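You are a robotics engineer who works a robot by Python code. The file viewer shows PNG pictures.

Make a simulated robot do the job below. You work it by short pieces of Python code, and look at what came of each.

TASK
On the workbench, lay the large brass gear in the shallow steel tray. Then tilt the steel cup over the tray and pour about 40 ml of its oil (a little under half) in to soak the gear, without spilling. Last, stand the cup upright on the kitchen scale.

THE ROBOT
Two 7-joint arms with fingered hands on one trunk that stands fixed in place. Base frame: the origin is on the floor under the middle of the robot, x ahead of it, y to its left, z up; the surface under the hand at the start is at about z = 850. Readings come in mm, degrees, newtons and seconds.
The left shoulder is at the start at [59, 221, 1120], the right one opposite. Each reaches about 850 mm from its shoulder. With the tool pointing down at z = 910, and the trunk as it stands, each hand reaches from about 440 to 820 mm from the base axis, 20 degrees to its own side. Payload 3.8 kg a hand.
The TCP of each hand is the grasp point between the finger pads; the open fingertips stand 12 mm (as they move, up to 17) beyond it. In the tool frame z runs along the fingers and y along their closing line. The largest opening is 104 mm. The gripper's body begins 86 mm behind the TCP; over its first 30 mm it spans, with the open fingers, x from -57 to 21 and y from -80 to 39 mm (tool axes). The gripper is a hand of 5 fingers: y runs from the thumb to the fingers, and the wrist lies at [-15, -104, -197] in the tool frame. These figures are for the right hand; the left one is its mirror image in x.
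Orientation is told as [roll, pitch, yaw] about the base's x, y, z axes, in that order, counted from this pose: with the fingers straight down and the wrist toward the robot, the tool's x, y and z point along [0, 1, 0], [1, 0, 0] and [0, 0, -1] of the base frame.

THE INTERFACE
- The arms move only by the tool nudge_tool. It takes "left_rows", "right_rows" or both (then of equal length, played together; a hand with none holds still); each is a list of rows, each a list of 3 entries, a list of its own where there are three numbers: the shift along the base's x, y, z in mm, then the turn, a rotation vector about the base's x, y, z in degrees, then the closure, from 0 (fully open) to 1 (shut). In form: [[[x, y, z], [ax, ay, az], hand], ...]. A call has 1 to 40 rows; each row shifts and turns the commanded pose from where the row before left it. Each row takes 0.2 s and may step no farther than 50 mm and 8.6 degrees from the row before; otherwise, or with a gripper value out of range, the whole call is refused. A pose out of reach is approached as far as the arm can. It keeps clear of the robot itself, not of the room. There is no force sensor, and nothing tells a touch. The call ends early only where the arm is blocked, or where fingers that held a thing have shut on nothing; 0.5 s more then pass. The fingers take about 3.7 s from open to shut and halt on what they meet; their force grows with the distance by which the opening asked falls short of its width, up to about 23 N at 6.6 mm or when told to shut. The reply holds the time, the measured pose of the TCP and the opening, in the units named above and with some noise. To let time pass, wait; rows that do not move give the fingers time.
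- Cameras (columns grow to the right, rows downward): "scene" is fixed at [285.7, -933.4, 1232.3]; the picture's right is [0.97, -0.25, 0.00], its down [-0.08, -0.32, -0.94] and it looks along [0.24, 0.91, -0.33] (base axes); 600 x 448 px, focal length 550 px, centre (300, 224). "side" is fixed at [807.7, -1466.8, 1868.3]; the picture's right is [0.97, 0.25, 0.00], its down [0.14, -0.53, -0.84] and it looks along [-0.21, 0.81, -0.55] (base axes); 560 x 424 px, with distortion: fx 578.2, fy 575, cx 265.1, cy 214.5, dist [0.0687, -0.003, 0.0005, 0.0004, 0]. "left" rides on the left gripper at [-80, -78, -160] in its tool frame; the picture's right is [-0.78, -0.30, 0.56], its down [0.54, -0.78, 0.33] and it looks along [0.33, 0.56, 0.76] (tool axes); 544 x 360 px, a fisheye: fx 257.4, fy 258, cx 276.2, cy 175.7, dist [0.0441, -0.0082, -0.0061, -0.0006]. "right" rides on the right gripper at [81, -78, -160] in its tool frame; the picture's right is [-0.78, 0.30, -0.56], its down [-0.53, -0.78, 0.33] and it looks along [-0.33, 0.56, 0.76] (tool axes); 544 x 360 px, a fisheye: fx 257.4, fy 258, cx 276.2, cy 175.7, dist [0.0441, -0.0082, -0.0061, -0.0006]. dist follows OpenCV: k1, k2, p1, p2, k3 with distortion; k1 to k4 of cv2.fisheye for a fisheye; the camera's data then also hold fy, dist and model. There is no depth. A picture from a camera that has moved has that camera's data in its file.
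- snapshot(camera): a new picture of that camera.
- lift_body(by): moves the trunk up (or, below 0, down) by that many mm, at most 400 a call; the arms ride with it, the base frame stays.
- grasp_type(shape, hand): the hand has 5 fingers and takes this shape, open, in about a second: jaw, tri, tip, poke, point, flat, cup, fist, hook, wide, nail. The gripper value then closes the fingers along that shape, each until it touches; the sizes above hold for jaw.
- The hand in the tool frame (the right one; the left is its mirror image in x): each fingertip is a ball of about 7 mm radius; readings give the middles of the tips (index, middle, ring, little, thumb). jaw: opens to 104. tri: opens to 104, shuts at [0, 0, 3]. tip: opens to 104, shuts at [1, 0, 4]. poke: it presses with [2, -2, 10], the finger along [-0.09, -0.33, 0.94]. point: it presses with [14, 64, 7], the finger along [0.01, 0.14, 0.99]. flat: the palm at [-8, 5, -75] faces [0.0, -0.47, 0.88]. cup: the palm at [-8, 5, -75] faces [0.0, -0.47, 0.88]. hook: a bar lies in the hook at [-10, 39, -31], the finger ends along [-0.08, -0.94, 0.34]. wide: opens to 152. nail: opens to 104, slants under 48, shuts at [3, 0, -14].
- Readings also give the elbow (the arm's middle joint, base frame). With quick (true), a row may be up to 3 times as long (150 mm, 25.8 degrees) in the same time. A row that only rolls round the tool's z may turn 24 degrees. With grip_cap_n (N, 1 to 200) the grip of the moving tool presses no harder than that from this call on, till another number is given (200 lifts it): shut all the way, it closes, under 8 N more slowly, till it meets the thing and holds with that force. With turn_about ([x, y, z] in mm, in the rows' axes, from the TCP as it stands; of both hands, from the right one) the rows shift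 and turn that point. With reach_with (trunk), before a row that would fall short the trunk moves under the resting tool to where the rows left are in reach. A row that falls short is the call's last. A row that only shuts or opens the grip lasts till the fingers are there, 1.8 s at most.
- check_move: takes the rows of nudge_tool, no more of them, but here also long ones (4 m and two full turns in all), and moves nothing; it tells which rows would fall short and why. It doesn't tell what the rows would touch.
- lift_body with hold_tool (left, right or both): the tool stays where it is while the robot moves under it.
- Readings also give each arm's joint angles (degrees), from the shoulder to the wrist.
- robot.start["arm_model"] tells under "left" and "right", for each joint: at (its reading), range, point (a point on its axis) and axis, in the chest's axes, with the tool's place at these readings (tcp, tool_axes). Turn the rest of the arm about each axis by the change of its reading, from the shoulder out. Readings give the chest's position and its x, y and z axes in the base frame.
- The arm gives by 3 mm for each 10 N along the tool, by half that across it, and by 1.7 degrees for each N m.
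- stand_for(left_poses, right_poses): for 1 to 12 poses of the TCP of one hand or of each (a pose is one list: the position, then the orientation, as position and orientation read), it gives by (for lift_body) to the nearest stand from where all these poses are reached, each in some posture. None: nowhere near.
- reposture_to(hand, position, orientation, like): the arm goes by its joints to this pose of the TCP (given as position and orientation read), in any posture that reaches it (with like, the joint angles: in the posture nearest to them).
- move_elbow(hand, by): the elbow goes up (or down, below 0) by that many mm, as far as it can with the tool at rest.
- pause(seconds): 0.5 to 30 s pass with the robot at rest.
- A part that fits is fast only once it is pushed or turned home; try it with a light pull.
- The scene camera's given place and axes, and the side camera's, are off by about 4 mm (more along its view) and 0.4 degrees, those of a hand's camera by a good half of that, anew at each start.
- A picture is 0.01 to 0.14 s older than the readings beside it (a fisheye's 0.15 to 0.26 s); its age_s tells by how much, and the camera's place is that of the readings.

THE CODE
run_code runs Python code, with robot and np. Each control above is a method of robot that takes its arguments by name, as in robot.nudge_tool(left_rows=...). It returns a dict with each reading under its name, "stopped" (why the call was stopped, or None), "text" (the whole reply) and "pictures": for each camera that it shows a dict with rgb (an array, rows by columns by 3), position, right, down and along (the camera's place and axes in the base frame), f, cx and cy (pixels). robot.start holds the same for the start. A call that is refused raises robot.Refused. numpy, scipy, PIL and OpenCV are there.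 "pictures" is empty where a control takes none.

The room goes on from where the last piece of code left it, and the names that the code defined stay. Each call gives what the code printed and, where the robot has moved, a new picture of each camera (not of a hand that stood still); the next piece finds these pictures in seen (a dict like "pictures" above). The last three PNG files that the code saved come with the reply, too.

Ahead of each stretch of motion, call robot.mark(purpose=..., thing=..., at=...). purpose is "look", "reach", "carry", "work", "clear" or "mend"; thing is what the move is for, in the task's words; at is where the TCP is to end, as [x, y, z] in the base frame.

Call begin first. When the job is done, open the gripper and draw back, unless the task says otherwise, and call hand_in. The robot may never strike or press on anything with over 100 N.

Request:
begin()

```text
The code runs in /workdir/runs/start0.
t: 0.0
left_position: [492.6, 45.4, 1175.1]
left_orientation: [0.0, -0.1, 0.0]
left_width: 103.7
left_shape: jaw
left_fingertips: [[-6.3, 58.5, 3.1], [10.0, 59.3, 3.7], [27.2, 59.7, -0.3], [42.7, 57.5, -19.0], [-0.2, -59.8, 2.1]]
left_joint angles: [107.0, 23.3, -53.9, 100.0, 64.5, -115.2, 62.1]
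left_elbow: [333.6, 314.5, 1172.6]
right_position: [478.1, -355.5, 1109.6]
right_orientation: [-0.1, 0.0, -0.1]
right_width: 103.6
right_shape: jaw
right_fingertips: [[5.3, 57.7, 3.0], [-10.6, 58.5, 4.2], [-27.7, 58.8, 0.3], [-43.5, 57.3, -19.1], [0.0, -59.1, 2.1]]
right_joint angles: [9.7, 106.2, 24.0, 112.2, 96.9, -72.1, 29.4]
right_elbow: [89.1, -496.6, 1211.9]
trunk travel left (down, up): [-200.0, 256.0]
chest position: [20.1, -0.9, 1125.5]
chest axes: [[0.9852, -0.0004, -0.1717], [0.0004, 1.0, 0.0001], [0.1717, -0.0001, 0.9852]]
at 0 s; pictures: scene, right, left, side
```

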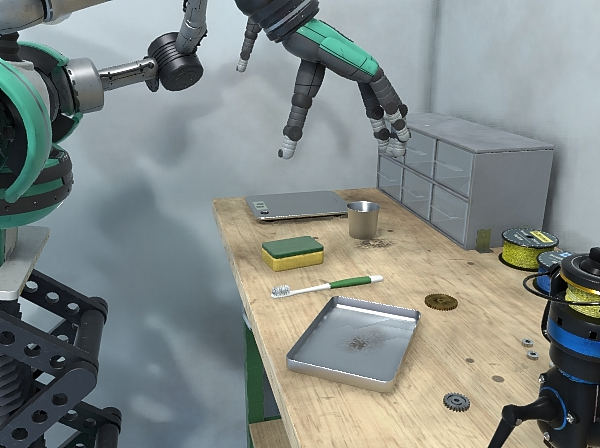

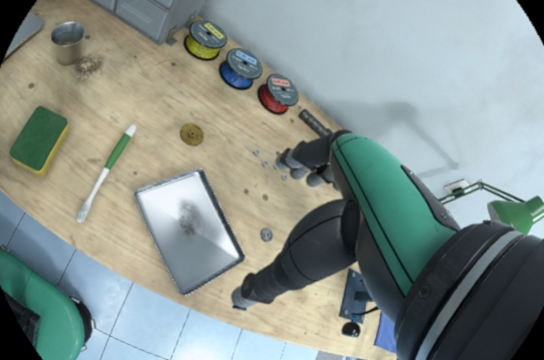

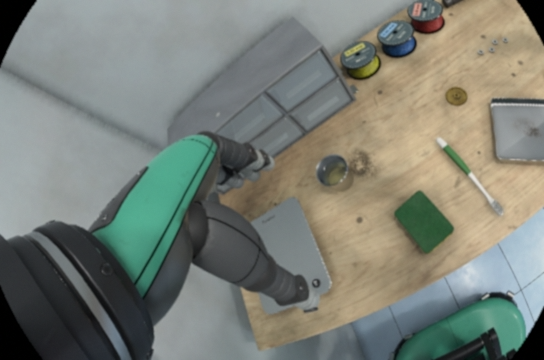

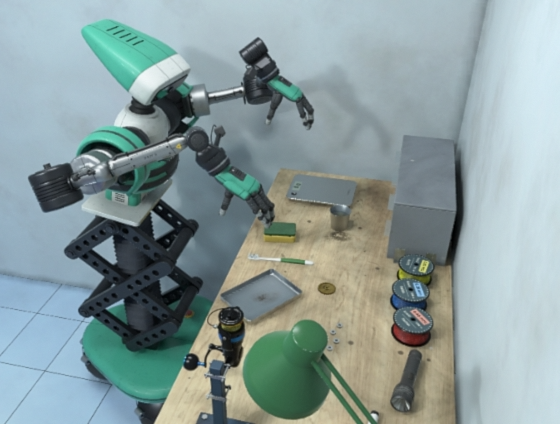

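```python
import cv2, json
from PIL import Image
S=robot.start
print(S.keys())
for k,p in S['pictures'].items():
    print(k,{a:(b if a!='rgb' else b.shape) for a,b in p.items()})
print(S['arm_model'])
def crop(p,box,s,name):
    im=Image.fromarray(p['rgb']).crop(box)
    im=im.resize((im.width*s,im.height*s),Image.BICUBIC); im.save(name)
P0=S['pictures']
crop(P0['scene'],(230,170,480,410),4,'a.png')
crop(P0['side'],(200,160,400,340),5,'b.png')
crop(P0['left'],(230,60,544,330),4,'c.png')
```

```text
dict_keys(['stopped', 'text', 't', 'left_position', 'left_orientation', 'left_width', 'left_shape', 'left_fingertips', 'left_joint angles', 'left_elbow', 'right_position', 'right_orientation', 'right_width', 'right_shape', 'right_fingertips', 'right_joint angles', 'right_elbow', 'trunk travel left (down, up)', 'chest position', 'chest axes', 'pictures', 'arm_model'])
scene {'position': array([ 285.7, -933.4, 1232.3]), 'right': array([ 0.9684, -0.2495,  0.    ]), 'down': array([-0.0824, -0.3199, -0.9439]), 'along': array([ 0.2355,  0.914 , -0.3304]), 'f': 550.3, 'cx': 300.0, 'cy': 224.0, 'age_s': 0.05, 'rgb': (448, 600, 3)}
right {'position': array([ 401.7, -273.2, 1271.1]), 'right': array([ 0.2946, -0.7765,  0.557 ]), 'down': array([-0.7778, -0.5335, -0.3323]), 'along': array([ 0.5552, -0.3354, -0.7611]), 'f': 257.4, 'cx': 276.2, 'cy': 175.7, 'fy': 258.0, 'dist': array([ 0.0441, -0.0082, -0.0061, -0.0006]), 'model': 'fisheye', 'age_s': 0.238, 'rgb': (360, 544, 3)}
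left {'position': array([ 413.3,  -36.5, 1334.8]), 'right': array([-0.2965, -0.7748, -0.5585]), 'down': array([-0.7765,  0.5359, -0.3312]), 'along': array([ 0.5559,  0.3355, -0.7605]), 'f': 257.4, 'cx': 276.2, 'cy': 175.7, 'fy': 258.0, 'dist': array([ 0.0441, -0.0082, -0.0061, -0.0006]), 'model': 'fisheye', 'age_s': 0.21, 'rgb': (360, 544, 3)}
side {'position': array([  807.7, -1466.8,  1868.3]), 'right': array([0.9688, 0.2477, 0.    ]), 'down': array([ 0.1351, -0.5285, -0.8381]), 'along': array([-0.2076,  0.812 , -0.5455]), 'f': 578.2, 'cx': 265.1, 'cy': 214.5, 'fy': 575.0, 'dist': array([ 0.0687, -0.003 ,  0.0005,  0.0004,  0.    ]), 'model': 'radial', 'age_s': 0.046, 'rgb': (424, 560, 3)}
{'left': {'at': [106.99, 23.3, -53.93, 100.01, 64.51, -115.17, 62.09], 'range': [[-66.0, 170.0], [-23.0, 147.0], [-147.0, 147.0], [2.0, 144.0], [-164.0, 164.0], [-115.0, 115.0], [-172.0, 172.0]], 'point': [[39.7, 152.2, 0.2], [39.7, 221.2, 0.2], [116.6, 255.8, 23.7], [300.1, 314.7, 98.1], [324.2, 238.5, 172.2], [319.4, 60.2, 306.0], [359.6, 60.1, 268.5]], 'axis': [[0.0, -1.0, 0.0001], [-0.2925, 0.0001, 0.9563], [-0.8783, -0.3956, -0.2686], [0.4591, -0.5408, -0.7048], [0.0212, 0.7997, -0.6], [-0.6041, -0.4679, -0.645], [-0.73, 0.0003, 0.6835]], 'slides': [False, False, False, False, False, False, False], 'tcp': [456.2, 45.1, 129.7], 'tool_axes': [[0.0004, 1.0, 0.0], [0.9852, -0.0003, 0.1717], [0.1717, -0.0001, -0.9852]]}, 'right': {'at': [9.67, 106.22, 23.98, 112.17, 96.94, -72.1, 29.43], 'range': [[-66.0, 170.0], [-23.0, 147.0], [-147.0, 147.0], [2.0, 144.0], [-164.0, 164.0], [-115.0, 115.0], [-172.0, 172.0]], 'point': [[39.7, -152.0, 0.2], [39.7, -221.0, 0.2], [35.6, -305.1, 24.4], [50.6, -498.0, 96.6], [141.7, -474.0, 151.6], [318.1, -369.8, 239.6], [358.2, -369.8, 202.0]], 'axis':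 [[0.0, -1.0, 0.0001], [-0.9857, 0.0, -0.1683], [-0.047, -0.9602, 0.2754], [-0.5483, 0.2553, 0.7964], [0.791, 0.4674, 0.3948], [0.3357, -0.871, 0.3586], [0.7299, -0.0001, -0.6836]], 'slides': [False, False, False, False, False, False, False], 'tcp': [454.8, -354.8, 63.2], 'tool_axes': [[0.0002, 1.0, 0.0], [0.9852, -0.0002, 0.1715], [0.1715, 0.0, -0.9852]]}}
at 0 s; pictures: a.png, b.png, c.png
```

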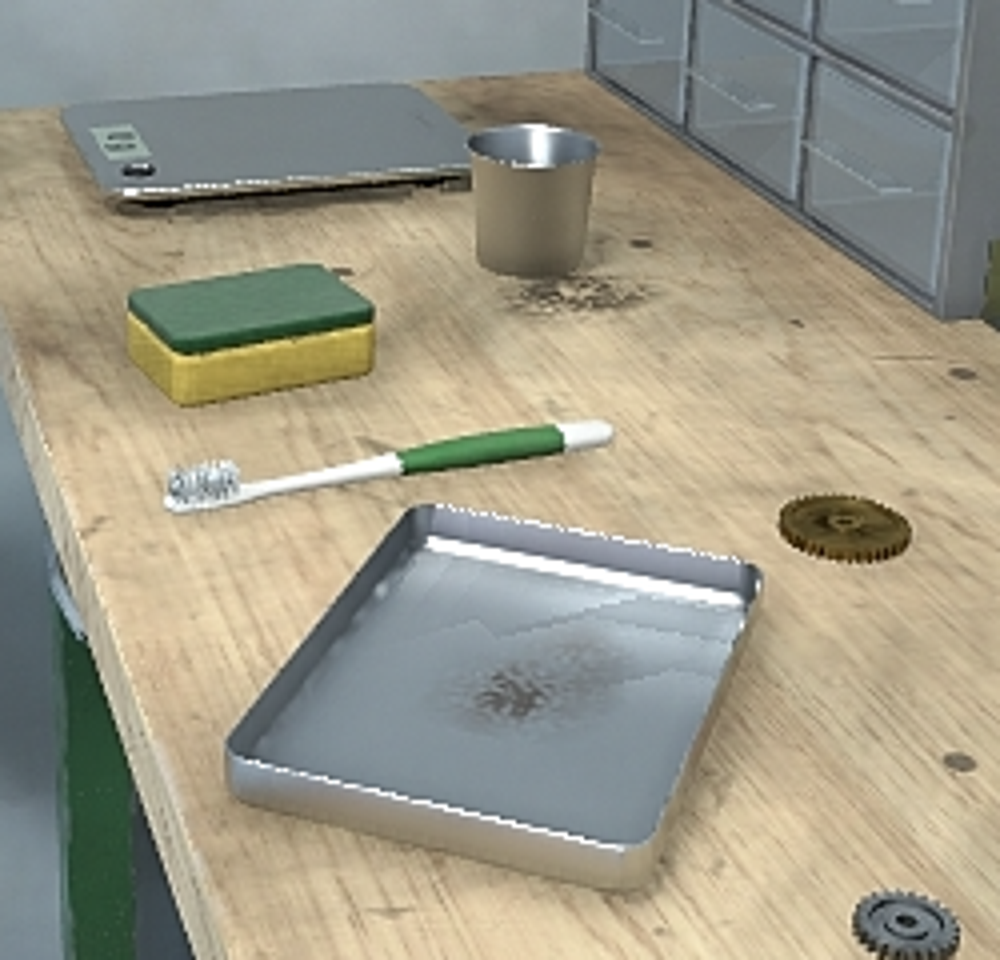

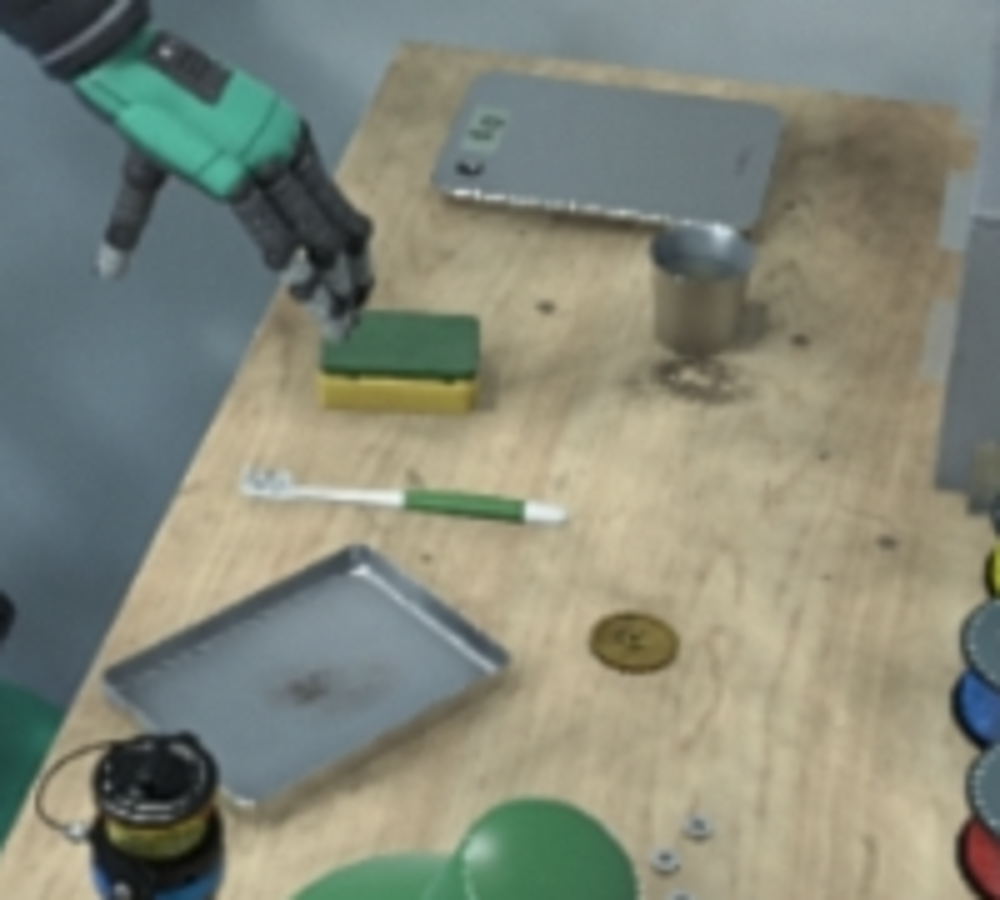

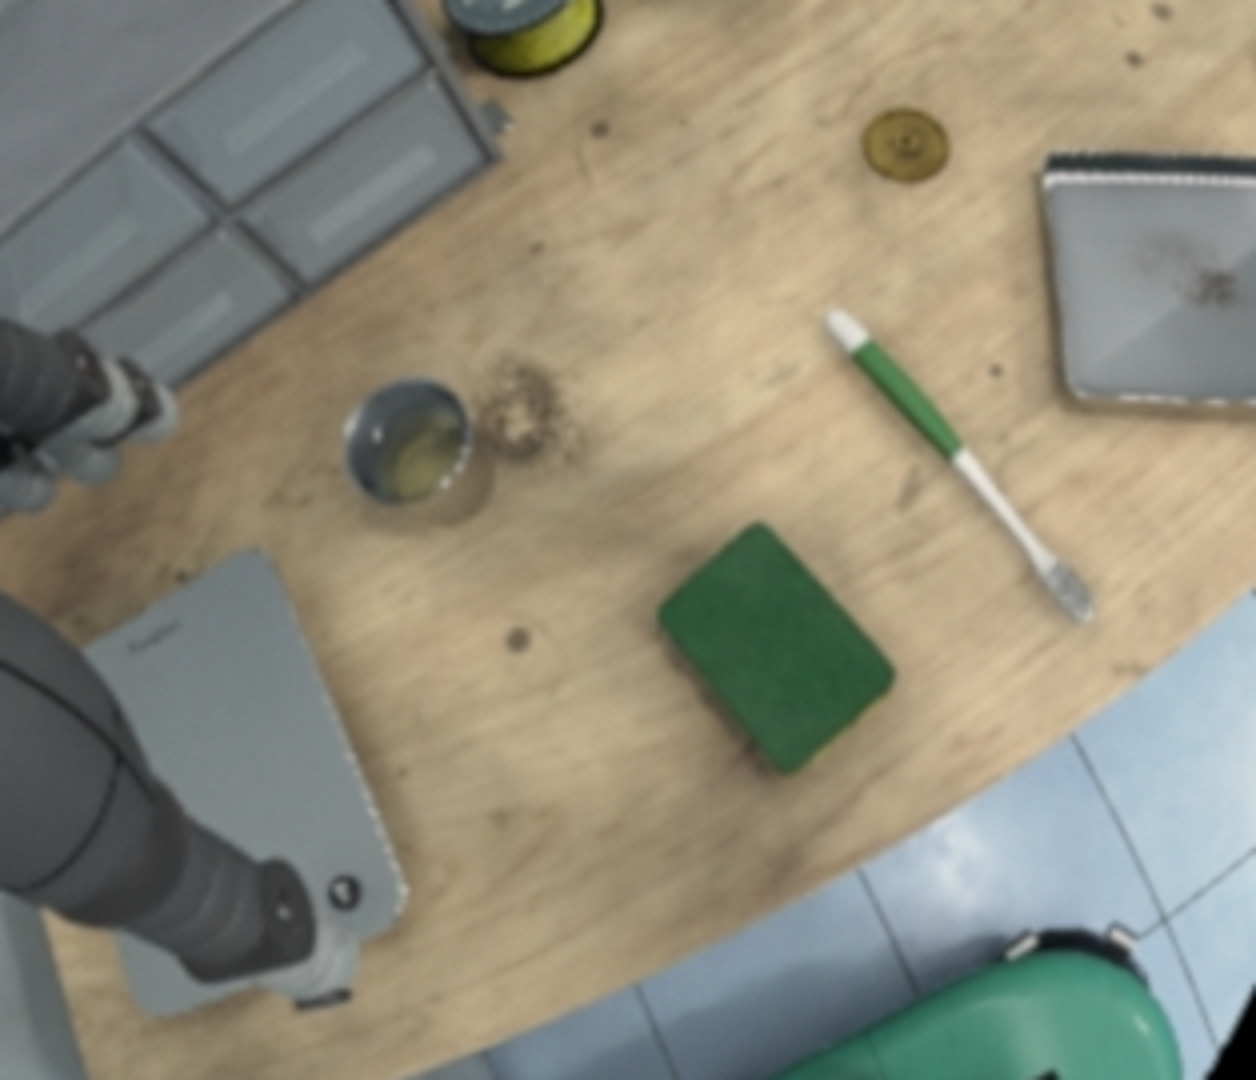

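```python
from scipy.spatial.transform import Rotation as Rot
from scipy.optimize import least_squares
def Kof(p): return np.array([[p['f'],0,p['cx']],[0,p.get('fy',p['f']),p['cy']],[0,0,1.]])
def Rof(p): return np.array([p['right'],p['down'],p['along']],float)
def ray(p,uv):
    uv=np.array(uv,float).reshape(1,1,2); K=Kof(p)
    m=p.get('model')
    if m=='fisheye': n=cv2.fisheye.undistortPoints(uv,K,np.array(p['dist'],float))[0,0]
    elif m=='radial': n=cv2.undistortPoints(uv,K,np.array(p['dist'],float))[0,0]
    else: n=(uv[0,0]-K[:2,2])/p['f']
    d=Rof(p).T@np.array([n[0],n[1],1]); return np.array(p['position'],float),d/np.linalg.norm(d)
def proj(p,X):
    X=np.atleast_2d(np.array(X,float)); c=(X-p['position'])@Rof(p).T; K=Kof(p); m=p.get('model')
    if m=='fisheye':
        r=np.hypot(c[:,0],c[:,1]); th=np.arctan2(r,c[:,2]); k=p['dist']
        td=th*(1+k[0]*th**2+k[1]*th**4+k[2]*th**6+k[3]*th**8)
        n=c[:,:2]*(td/np.maximum(r,1e-9))[:,None]
        return n*[K[0,0],K[1,1]]+K[:2,2]
    d=np.array(p['dist'],float) if m=='radial' else np.zeros(5)
    return cv2.projectPoints(c.reshape(-1,1,3),np.zeros(3),np.zeros(3),K,d)[0][:,0]
def onz(p,uv,z):
    o,d=ray(p,uv); return o+d*(z-o[2])/d[2]
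def tri(obs):
    A=np.zeros((3,3));b=np.zeros(3)
    for p,uv in obs:
        o,d=ray(p,uv);M=np.eye(3)-np.outer(d,d);A+=M;b+=M@o
    X=np.linalg.solve(A,b)
    return X.round(1),[ (proj(p,X)[0]-uv).round(1) for p,uv in obs]
def avg(cam,n=8):
    ps=[robot.snapshot(camera=cam)['pictures'][cam] for i in range(n)]
    q=dict(ps[-1]); q['rgb']=np.mean([p['rgb'].astype(float) for p in ps],0).round().astype(np.uint8)
    for k in ['position','right','down','along']: q[k]=np.mean([p[k] for p in ps],0)
    return q
A0={c:avg(c) for c in ['scene','side','left','right']}
print(robot.snapshot(camera='scene')['text'])
def mosaic(items,name):
    ims=[]
    for p,c,h,s in items:
        x0,y0=int(c[0]-h),int(c[1]-h)
        im=Image.fromarray(p['rgb']).crop((x0,y0,x0+2*h,y0+2*h)).resize((2*h*s,2*h*s),Image.BICUBIC); ims.append(np.array(im))
    rows=[np.hstack(ims[i:i+2]) for i in range(0,len(ims),2)]
    Image.fromarray(np.vstack(rows)).save(name)
mosaic([(A0['scene'],(441,302),25,10),(A0['side'],(327,288),25,10),(A0['left'],(456,96),25,10),(A0['right'],(191,134),25,10)],'a.png')
mosaic([(A0['scene'],(363,220),25,10),(A0['side'],(340,218),25,10),(A0['left'],(334,173),25,10),(A0['right'],(68,43),25,10)],'b.png')
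crop(A0['right'],(0,0,320,320),4,'c.png')
```

```text
taken
at 0 s; pictures: a.png, b.png, c.png
```

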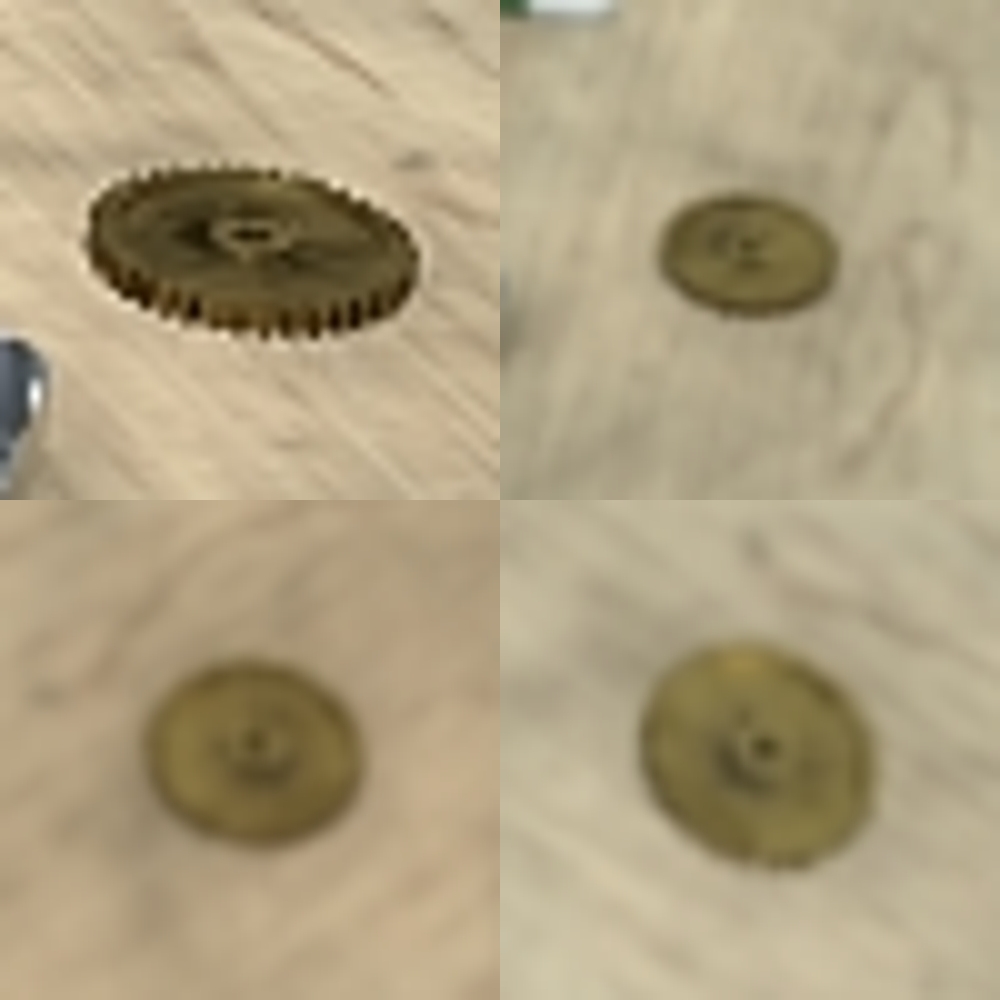

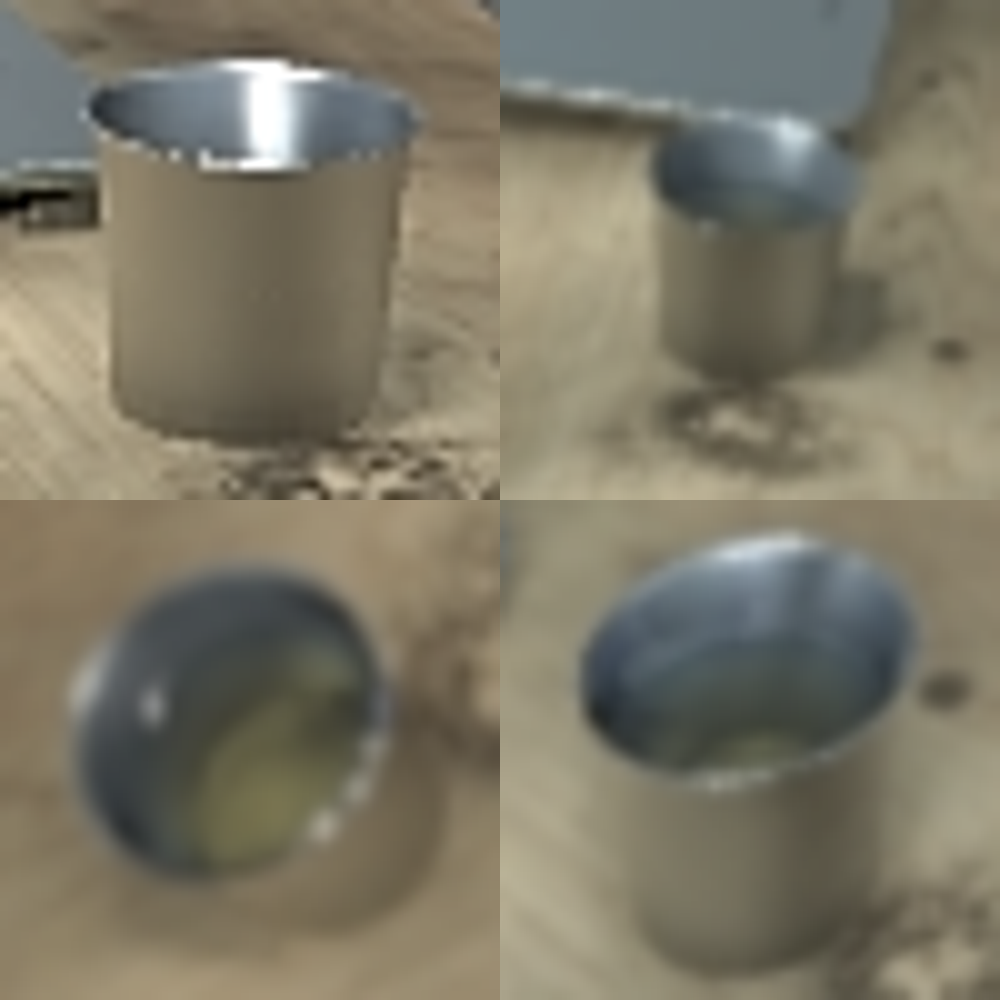

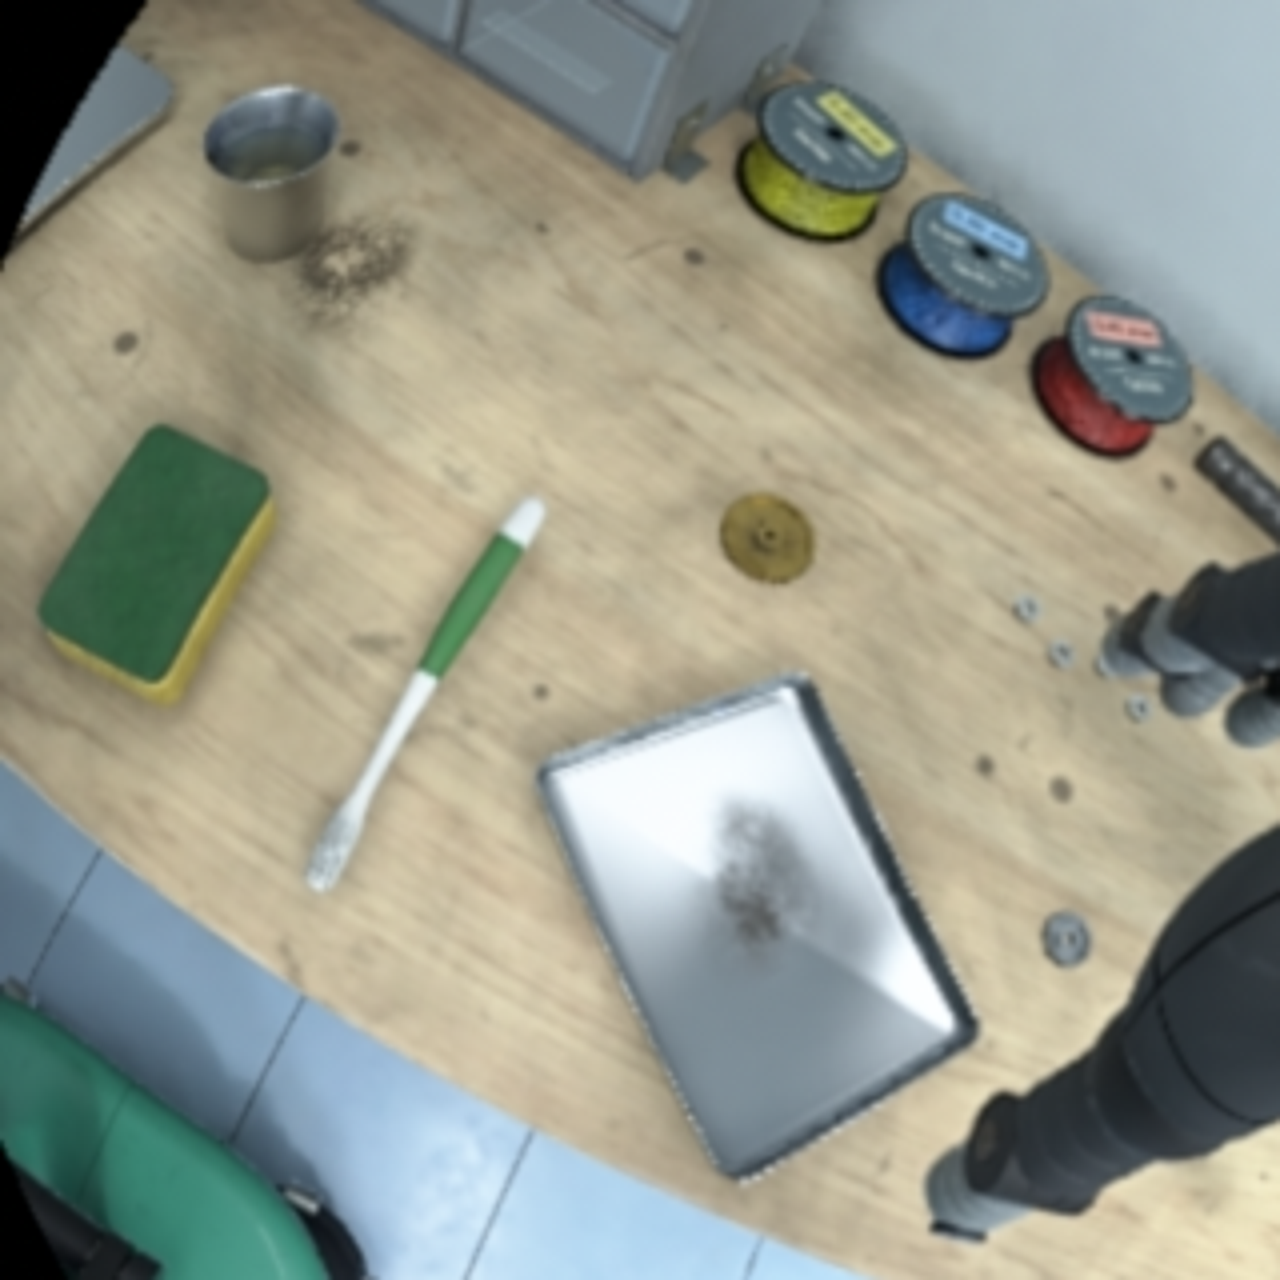

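```python
sc,sd,L,R=[A0[c] for c in ['scene','side','left','right']]
F={'K1':{'side':(309.2,221.2),'left':(359.25,220),'right':(31.5,85.5)},
'K2':{'scene':(390.25,230.75),'side':(359.8,228),'right':(87.5,37)},
'K3':{'scene':(470.75,263.25),'side':(377.4,268.4),'left':(379.75,92.25),'right':(173.5,64.25)},
'K4':{'side':(285.2,271.4),'left':(479,152.5),'right':(135.25,172.75)},
'K6':{'scene':(429,250.5),'side':(364.6,251),'left':(364,121.75),'right':(135.5,57)},
'K5':{'scene':(469.75,360.5),'left':(513.5,74.75),'right':(246.25,191.5)},
'K7':{'scene':(498,379),'left':(520.5,63),'right':(265.25,197.25)},
'gearhub':{'scene':(416+25.2,277+23.4),'side':(302+24.7,263+24.7),'left':(431+25.6,71+24.3),'right':(166+26.5,109+24.7)},
'gear':{'scene':(416+25.3,277+25.2),'side':(302+24.8,263+25.5),'left':(431+25.4,71+25.4),'right':(166+25.7,109+25.4)},
'cuprim':{'scene':(338+25.4,195+11.6),'side':(315+25.6,193+17.2),'left':(309+23.2,148+22.3),'right':(43+25.0,18+16.0)},
}
for k,o in F.items(): print(k,tri([(A0[c],uv) for c,uv in o.items()]))
for c in A0: print(c,A0[c]['position'],A0[c]['along'])
```

```text
K1 (array([566.4,  44.9, 850.7]), [array([ 0.3, -0. ]), array([ 0.3, -0.4]), array([-0.7,  0.3])])
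K2 (array([726.8,  46.9, 849.1]), [array([-1.1, -1. ]), array([0.7, 0.3]), array([0.3, 0.7])])
K3 (array([ 797.9, -141.7,  847.7]), [array([-1.6, -0.9]), array([0.8, 0.4]), array([-0.1, -0.4]), array([0. , 0.9])])
K4 (array([ 548.9, -220.3,  850. ]), [array([ 0.6, -0.2]), array([ 0.1, -0.4]), array([-0.6,  1.2])])
K6 (array([754.2, -69.4, 848.2]), [array([-1.4, -1. ]), array([0.7, 0.5]), array([-0.1, -0.4]), array([-0. ,  0.8])])
K5 (array([ 637.5, -413.4,  845.2]), [array([-0.5, -0.1]), array([-0.8, -0.7]), array([-0.1,  1. ])])
K7 (array([ 649.6, -455.8,  844.8]), [array([-0.6, -0.1]), array([-0.9, -0.8]), array([-0.2,  1.2])])
gearhub (array([ 674.1, -266.4,  852.6]), [array([-1.6, -1.1]), array([0.9, 0.4]), array([-0.3, -0.6]), array([-0.1,  1.4])])
gear (array([ 674.4, -265.9,  849.1]), [array([-1.9, -1.1]), array([0.9, 0.5]), array([-0.4, -0.7]), array([0. , 1.3])])
cuprim (array([662.4,  38.2, 908.3]), [array([-1.2, -0.9]), array([0.2, 0.9]), array([-0.6, -0.9]), array([-0.2,  0.3])])
scene [ 285.7 -933.4 1232.3] [ 0.2355  0.914  -0.3304]
side [  807.7 -1466.8  1868.3] [-0.2076  0.812  -0.5455]
left [ 413.3  -36.5 1334.8] [ 0.5559  0.3355 -0.7605]
right [ 401.7 -273.2 1271.1] [ 0.5552 -0.3354 -0.7611]
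at 0 s; pictures: none, as the robot has not moved
```

```python
R0=np.array([[0,1,0],[1,0,0],[0,0,-1.]]).T
def Rtool(o): return Rot.from_euler('xyz',o,degrees=True).as_matrix()@R0
def ori(Rm): return Rot.from_matrix(Rm@R0.T).as_euler('xyz',degrees=True)
def tips(s,h): return np.array(s[h+'_position'])+np.array(s[h+'_fingertips'])@Rtool(s[h+'_orientation']).T
def draw(p,box,s,name,pts=(),lines=()):
    im=Image.fromarray(p['rgb']).crop(box); im=np.array(im.resize((im.width*s,im.height*s),Image.BICUBIC))
    for X in pts:
        u=(proj(p,X)[0]-box[:2])*s; cv2.circle(im,(int(u[0]),int(u[1])),3,(255,0,0),-1)
    for Ln in lines:
        u=(proj(p,Ln)-box[:2])*s; cv2.polylines(im,[u.round().astype(np.int32)],False,(255,0,255),1)
    if name: Image.fromarray(im).save(name)
    return im
T=list(tips(S,'left'))+list(tips(S,'right'))
draw(sc,(220,0,430,180),5,'a.png',T)
draw(sd,(190,60,330,240),6,'b.png',T)
crop(sc,(230,170,400,260),7,'c.png')
```

```text
at 0 s; pictures: a.png, b.png, c.png
```

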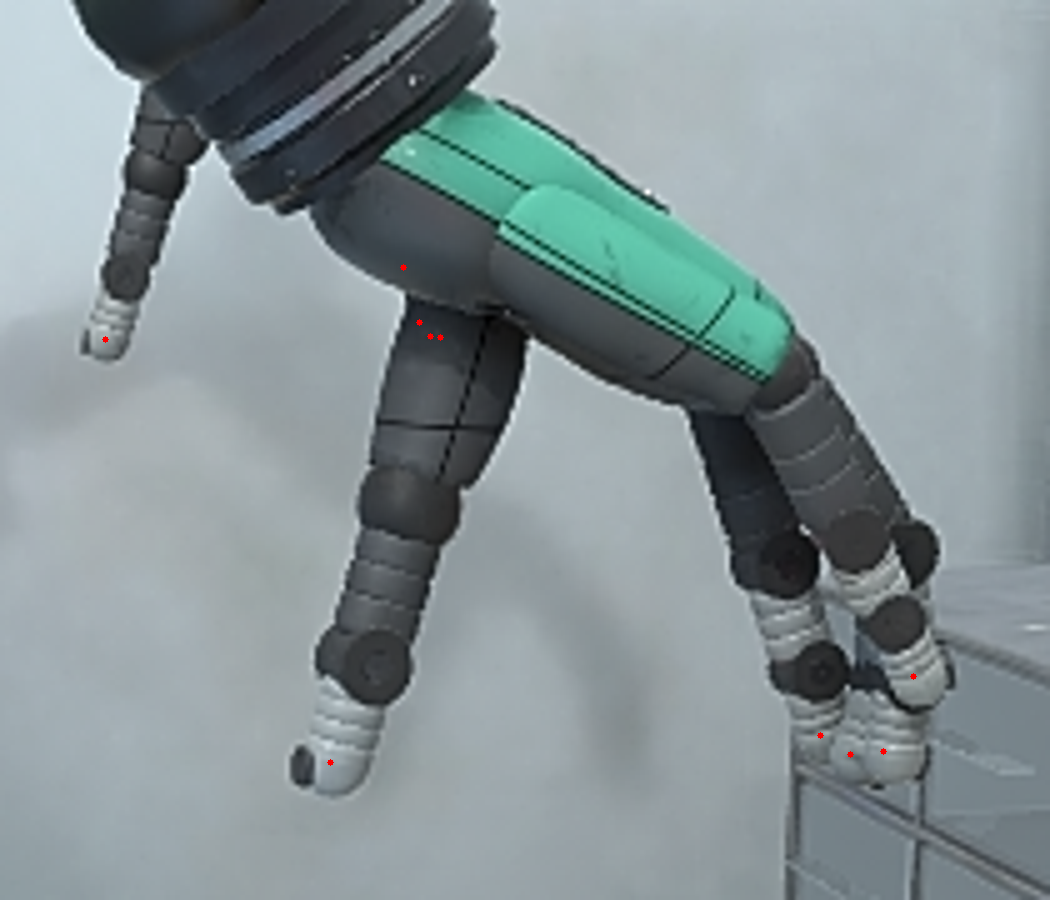

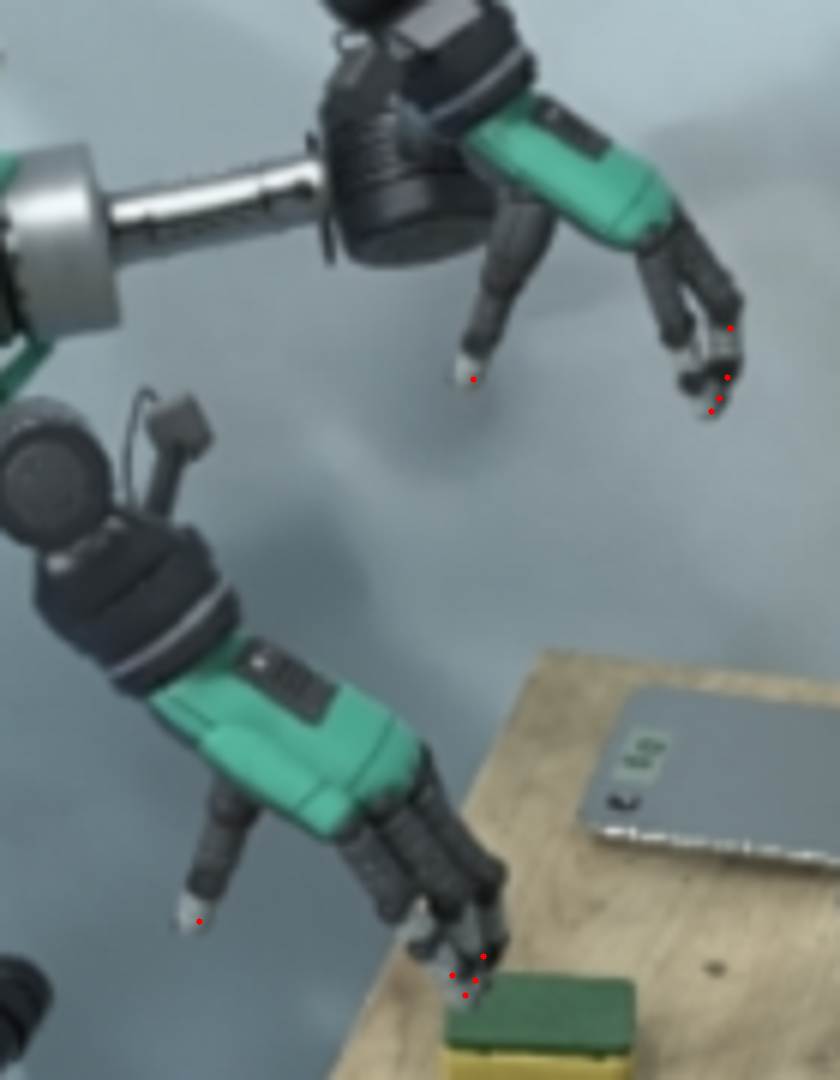

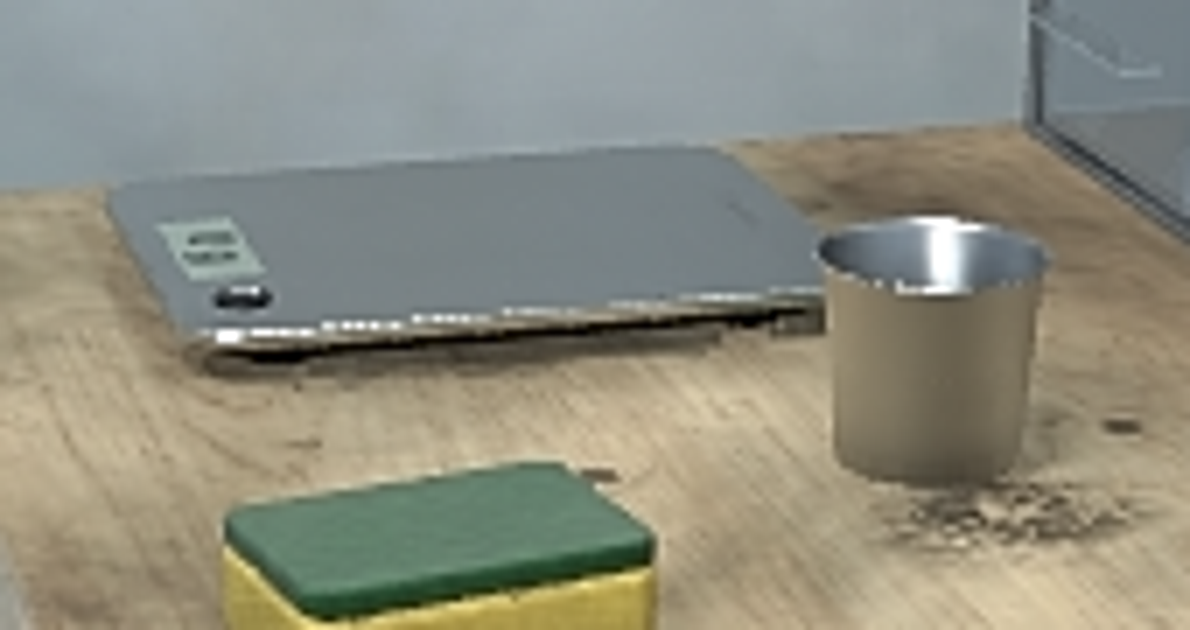

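```python
def adj(p,x):
    q=dict(p); Rm=Rof(p); q['position']=np.array(p['position'])+Rm.T@x[:3]
    Rn=Rot.from_rotvec(np.radians(x[3:])).as_matrix()@Rm
    q['right'],q['down'],q['along']=Rn; return q
F['button']={'scene':(230+243/7,170+297/7),'side':(190+622/6,60+800/6),'left':(230+344/4,60+892/4)}
F['sgear']={'scene':(230+906/4,170+921/4),'right':(1067/4,939/4)}
F['tb1']={'scene':(230+400/4,170+463/4),'side':(200+405/5,160+499/5),'left':(230+958/4,60+455/4),'right':(427/4,674/4)}
F['tb2']={'scene':(230+562/4,170+438/4),'side':(200+524/5,160+512/5),'left':(230+860/4,60+346/4),'right':(512/4,538/4)}
cams=['scene','side','left','right']; keys=list(F)
known=[('scene',(287.6,153.6),tips(S,'right')[4]),('scene',(241.6,68.6),tips(S,'left')[4]),('side',(222.7,212.8),tips(S,'right')[4]),('side',(268,122.2),tips(S,'left')[4])]
def res(x):
    C={c:adj(A0[c],x[6*i:6*i+6]) for i,c in enumerate(cams)}; zt=x[24]; r=[]
    for i,c in enumerate(cams):
        k=1 if i<2 else .6
        r+=list(x[6*i:6*i+6]/(k*np.array([2.5,2.5,4,.25,.25,.25])))
    for j,k in enumerate(keys):
        X=x[25+3*j:28+3*j]
        for c,uv in F[k].items(): r+=list((proj(C[c],X)[0]-uv)/.3)
        if k[0]=='K': r.append((X[2]-zt)/.05)
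    for c,uv,X in known: r+=list((proj(C[c],X)[0]-uv)/.6)
    r.append((zt-850)/4)
    return np.array(r)
x0=np.r_[np.zeros(24),850,np.concatenate([tri([(A0[c],uv) for c,uv in F[k].items()])[0] for k in keys])]
sol=least_squares(res,x0); x=sol.x
np.set_printoptions(suppress=True,precision=2,linewidth=150)
print(sol.cost,x[:24].reshape(4,6),x[24],np.sqrt(np.linalg.inv(sol.jac.T@sol.jac)[24,24]))
for j,k in enumerate(keys): print(k,x[25+3*j:28+3*j])
CX={c:x[6*i:6*i+6].copy() for i,c in enumerate(cams)}
C0={c:adj(A0[c],CX[c]) for c in cams}
sc,sd,L,R=[C0[c] for c in cams]
print('tray corners')
print(tri([(sc,(230+417/4,170+503/4)),(sd,(200+358/5,160+543/5)),(R,(536/4,770/4))]))
print(tri([(sc,(230+767/4,170+567/4)),(sd,(200+512/5,160+659/5)),(R,(806/4,671/4))]))
print(tri([(sc,(230+645/4,170+855/4)),(sd,(200+243/5,160+808/5)),(R,(981/4,1035/4))]))
print(tri([(sc,(230+222/4,170+752/4)),(sd,(200+101/5,160+678/5)),(R,(734/4,1185/4))]))
print('scale',tri([(sc,(230+190/7,170+338/7)),(sd,(200+432/5,160+190/5)),(L,(230+410/4,60+915/4))]))
for uv in [(432,190),(478,68),(790,103),(755,226)]: print(onz(sd,(200+uv[0]/5,160+uv[1]/5),865))
print('sponge',[onz(L,(230+a/4,60+b/4),880) for a,b in [(760,518),(900,678),(787,778),(655,610)]])
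print('cabinet',onz(sc,(230+945/4,170+320/4),850),onz(sc,(230+585/4,170+72/4),850),tri([(sc,(473,152)),(sd,(393,203))]))
print('reel',tri([(sc,(590,262)),(sd,(231,315))]))
```

```text
15.395735877270026 [[-1.31 -1.89  1.61  0.05  0.02  0.02]
 [ 0.44 -0.32  0.8   0.09 -0.08  0.09]
 [-1.02 -0.75 -0.29 -0.02 -0.    0.08]
 [ 0.82  1.67 -0.67  0.11  0.04 -0.08]] 847.1631977875478 1.2090533537345984
K1 [568.17  46.34 847.16]
K2 [728.    48.83 847.16]
K3 [ 798.95 -141.61  847.16]
K4 [ 550.6  -221.01  847.17]
K6 [755.4  -68.94 847.17]
K5 [ 636.11 -413.2   847.16]
K7 [ 648.04 -455.57  847.16]
gearhub [ 674.73 -266.54  852.36]
gear [ 675.1  -266.04  848.91]
cuprim [663.2   38.78 907.14]
button [491.16 172.38 866.65]
sgear [ 576.86 -484.69  851.73]
tb1 [ 527.58 -178.34  852.83]
tb2 [ 598.22 -172.31  852.97]
tray corners
(array([ 515.4, -238.9,  865.6]), [array([0.2, 0.6]), array([-0. , -0.3]), array([0.1, 0.1])])
(array([ 617.8, -313.8,  865.1]), [array([-0.4,  0.3]), array([ 0.2, -0.2]), array([0.3, 0.1])])
(array([ 511.3, -455.3,  863.8]), [array([-0.6,  0.5]), array([ 0.5, -0.2]), array([0.3, 0.3])])
(array([ 410.7, -379.8,  864.4]), [array([1.3, 1.3]), array([-0.4, -0.7]), array([-0.2, -0.1])])
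scale (array([470.1, 147. , 861.6]), [array([0.2, 0.9]), array([-0.4, -0.6]), array([-0.3, -0.8])])
[473.52 138.26 865.  ]
[468.86 309.6  865.  ]
[689.45 314.43 865.  ]
[686.49 146.81 865.  ]
sponge [array([547.19, -81.25, 880.  ]), array([455.89, -96.54, 880.  ]), array([444.86, -35.64, 880.  ]), array([537.07, -20.52, 880.  ])]
cabinet [819.79 -90.39 850.  ] [818.47 350.66 850.  ] (array([ 815.6,  -84.8, 1033.5]), [array([-0.1, -0.1]), array([0. , 0.1])])
reel (array([ 538.9, -673.8, 1095. ]), [array([3.8, 6.1]), array([-0.2, -2.2])])
at 0 s; pictures: none, as the robot has not moved
```

```python
def circ(c,r,Rm=np.eye(3),n=73):
    t=np.linspace(0,2*np.pi,n); return np.array(c)+np.c_[r*np.cos(t),r*np.sin(t),0*t]@Rm.T
def mos(items,name,pts=(),lines=()):
    ims=[draw(p,(int(c[0]-h),int(c[1]-h),int(c[0]-h)+2*h,int(c[1]-h)+2*h),s,None,pts,lines) for p,c,h,s in items]
    Image.fromarray(np.vstack([np.hstack(ims[i:i+2]) for i in range(0,len(ims),2)])).save(name)
cx_,cy_=663.2,38.8
cupv=[(sc,(363,220),25,12),(sd,(340,218),25,12),(L,(334,173),25,12),(R,(68,43),25,12)]
mos(cupv,'a.png',lines=[circ((cx_,cy_,907.1),32.5),circ((cx_,cy_,847.2),27),circ((cx_,cy_,886),28.5)])
mos([(sc,(441,302),25,10),(sd,(327,288),25,10),(L,(456,96),25,10),(R,(191,134),25,10)],'b.png',lines=[circ((675,-266.2,847.2),24),circ((675,-266.2,851),24)])
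mos(cupv,'c.png')
```

```text
at 0 s; pictures: a.png, b.png, c.png
```

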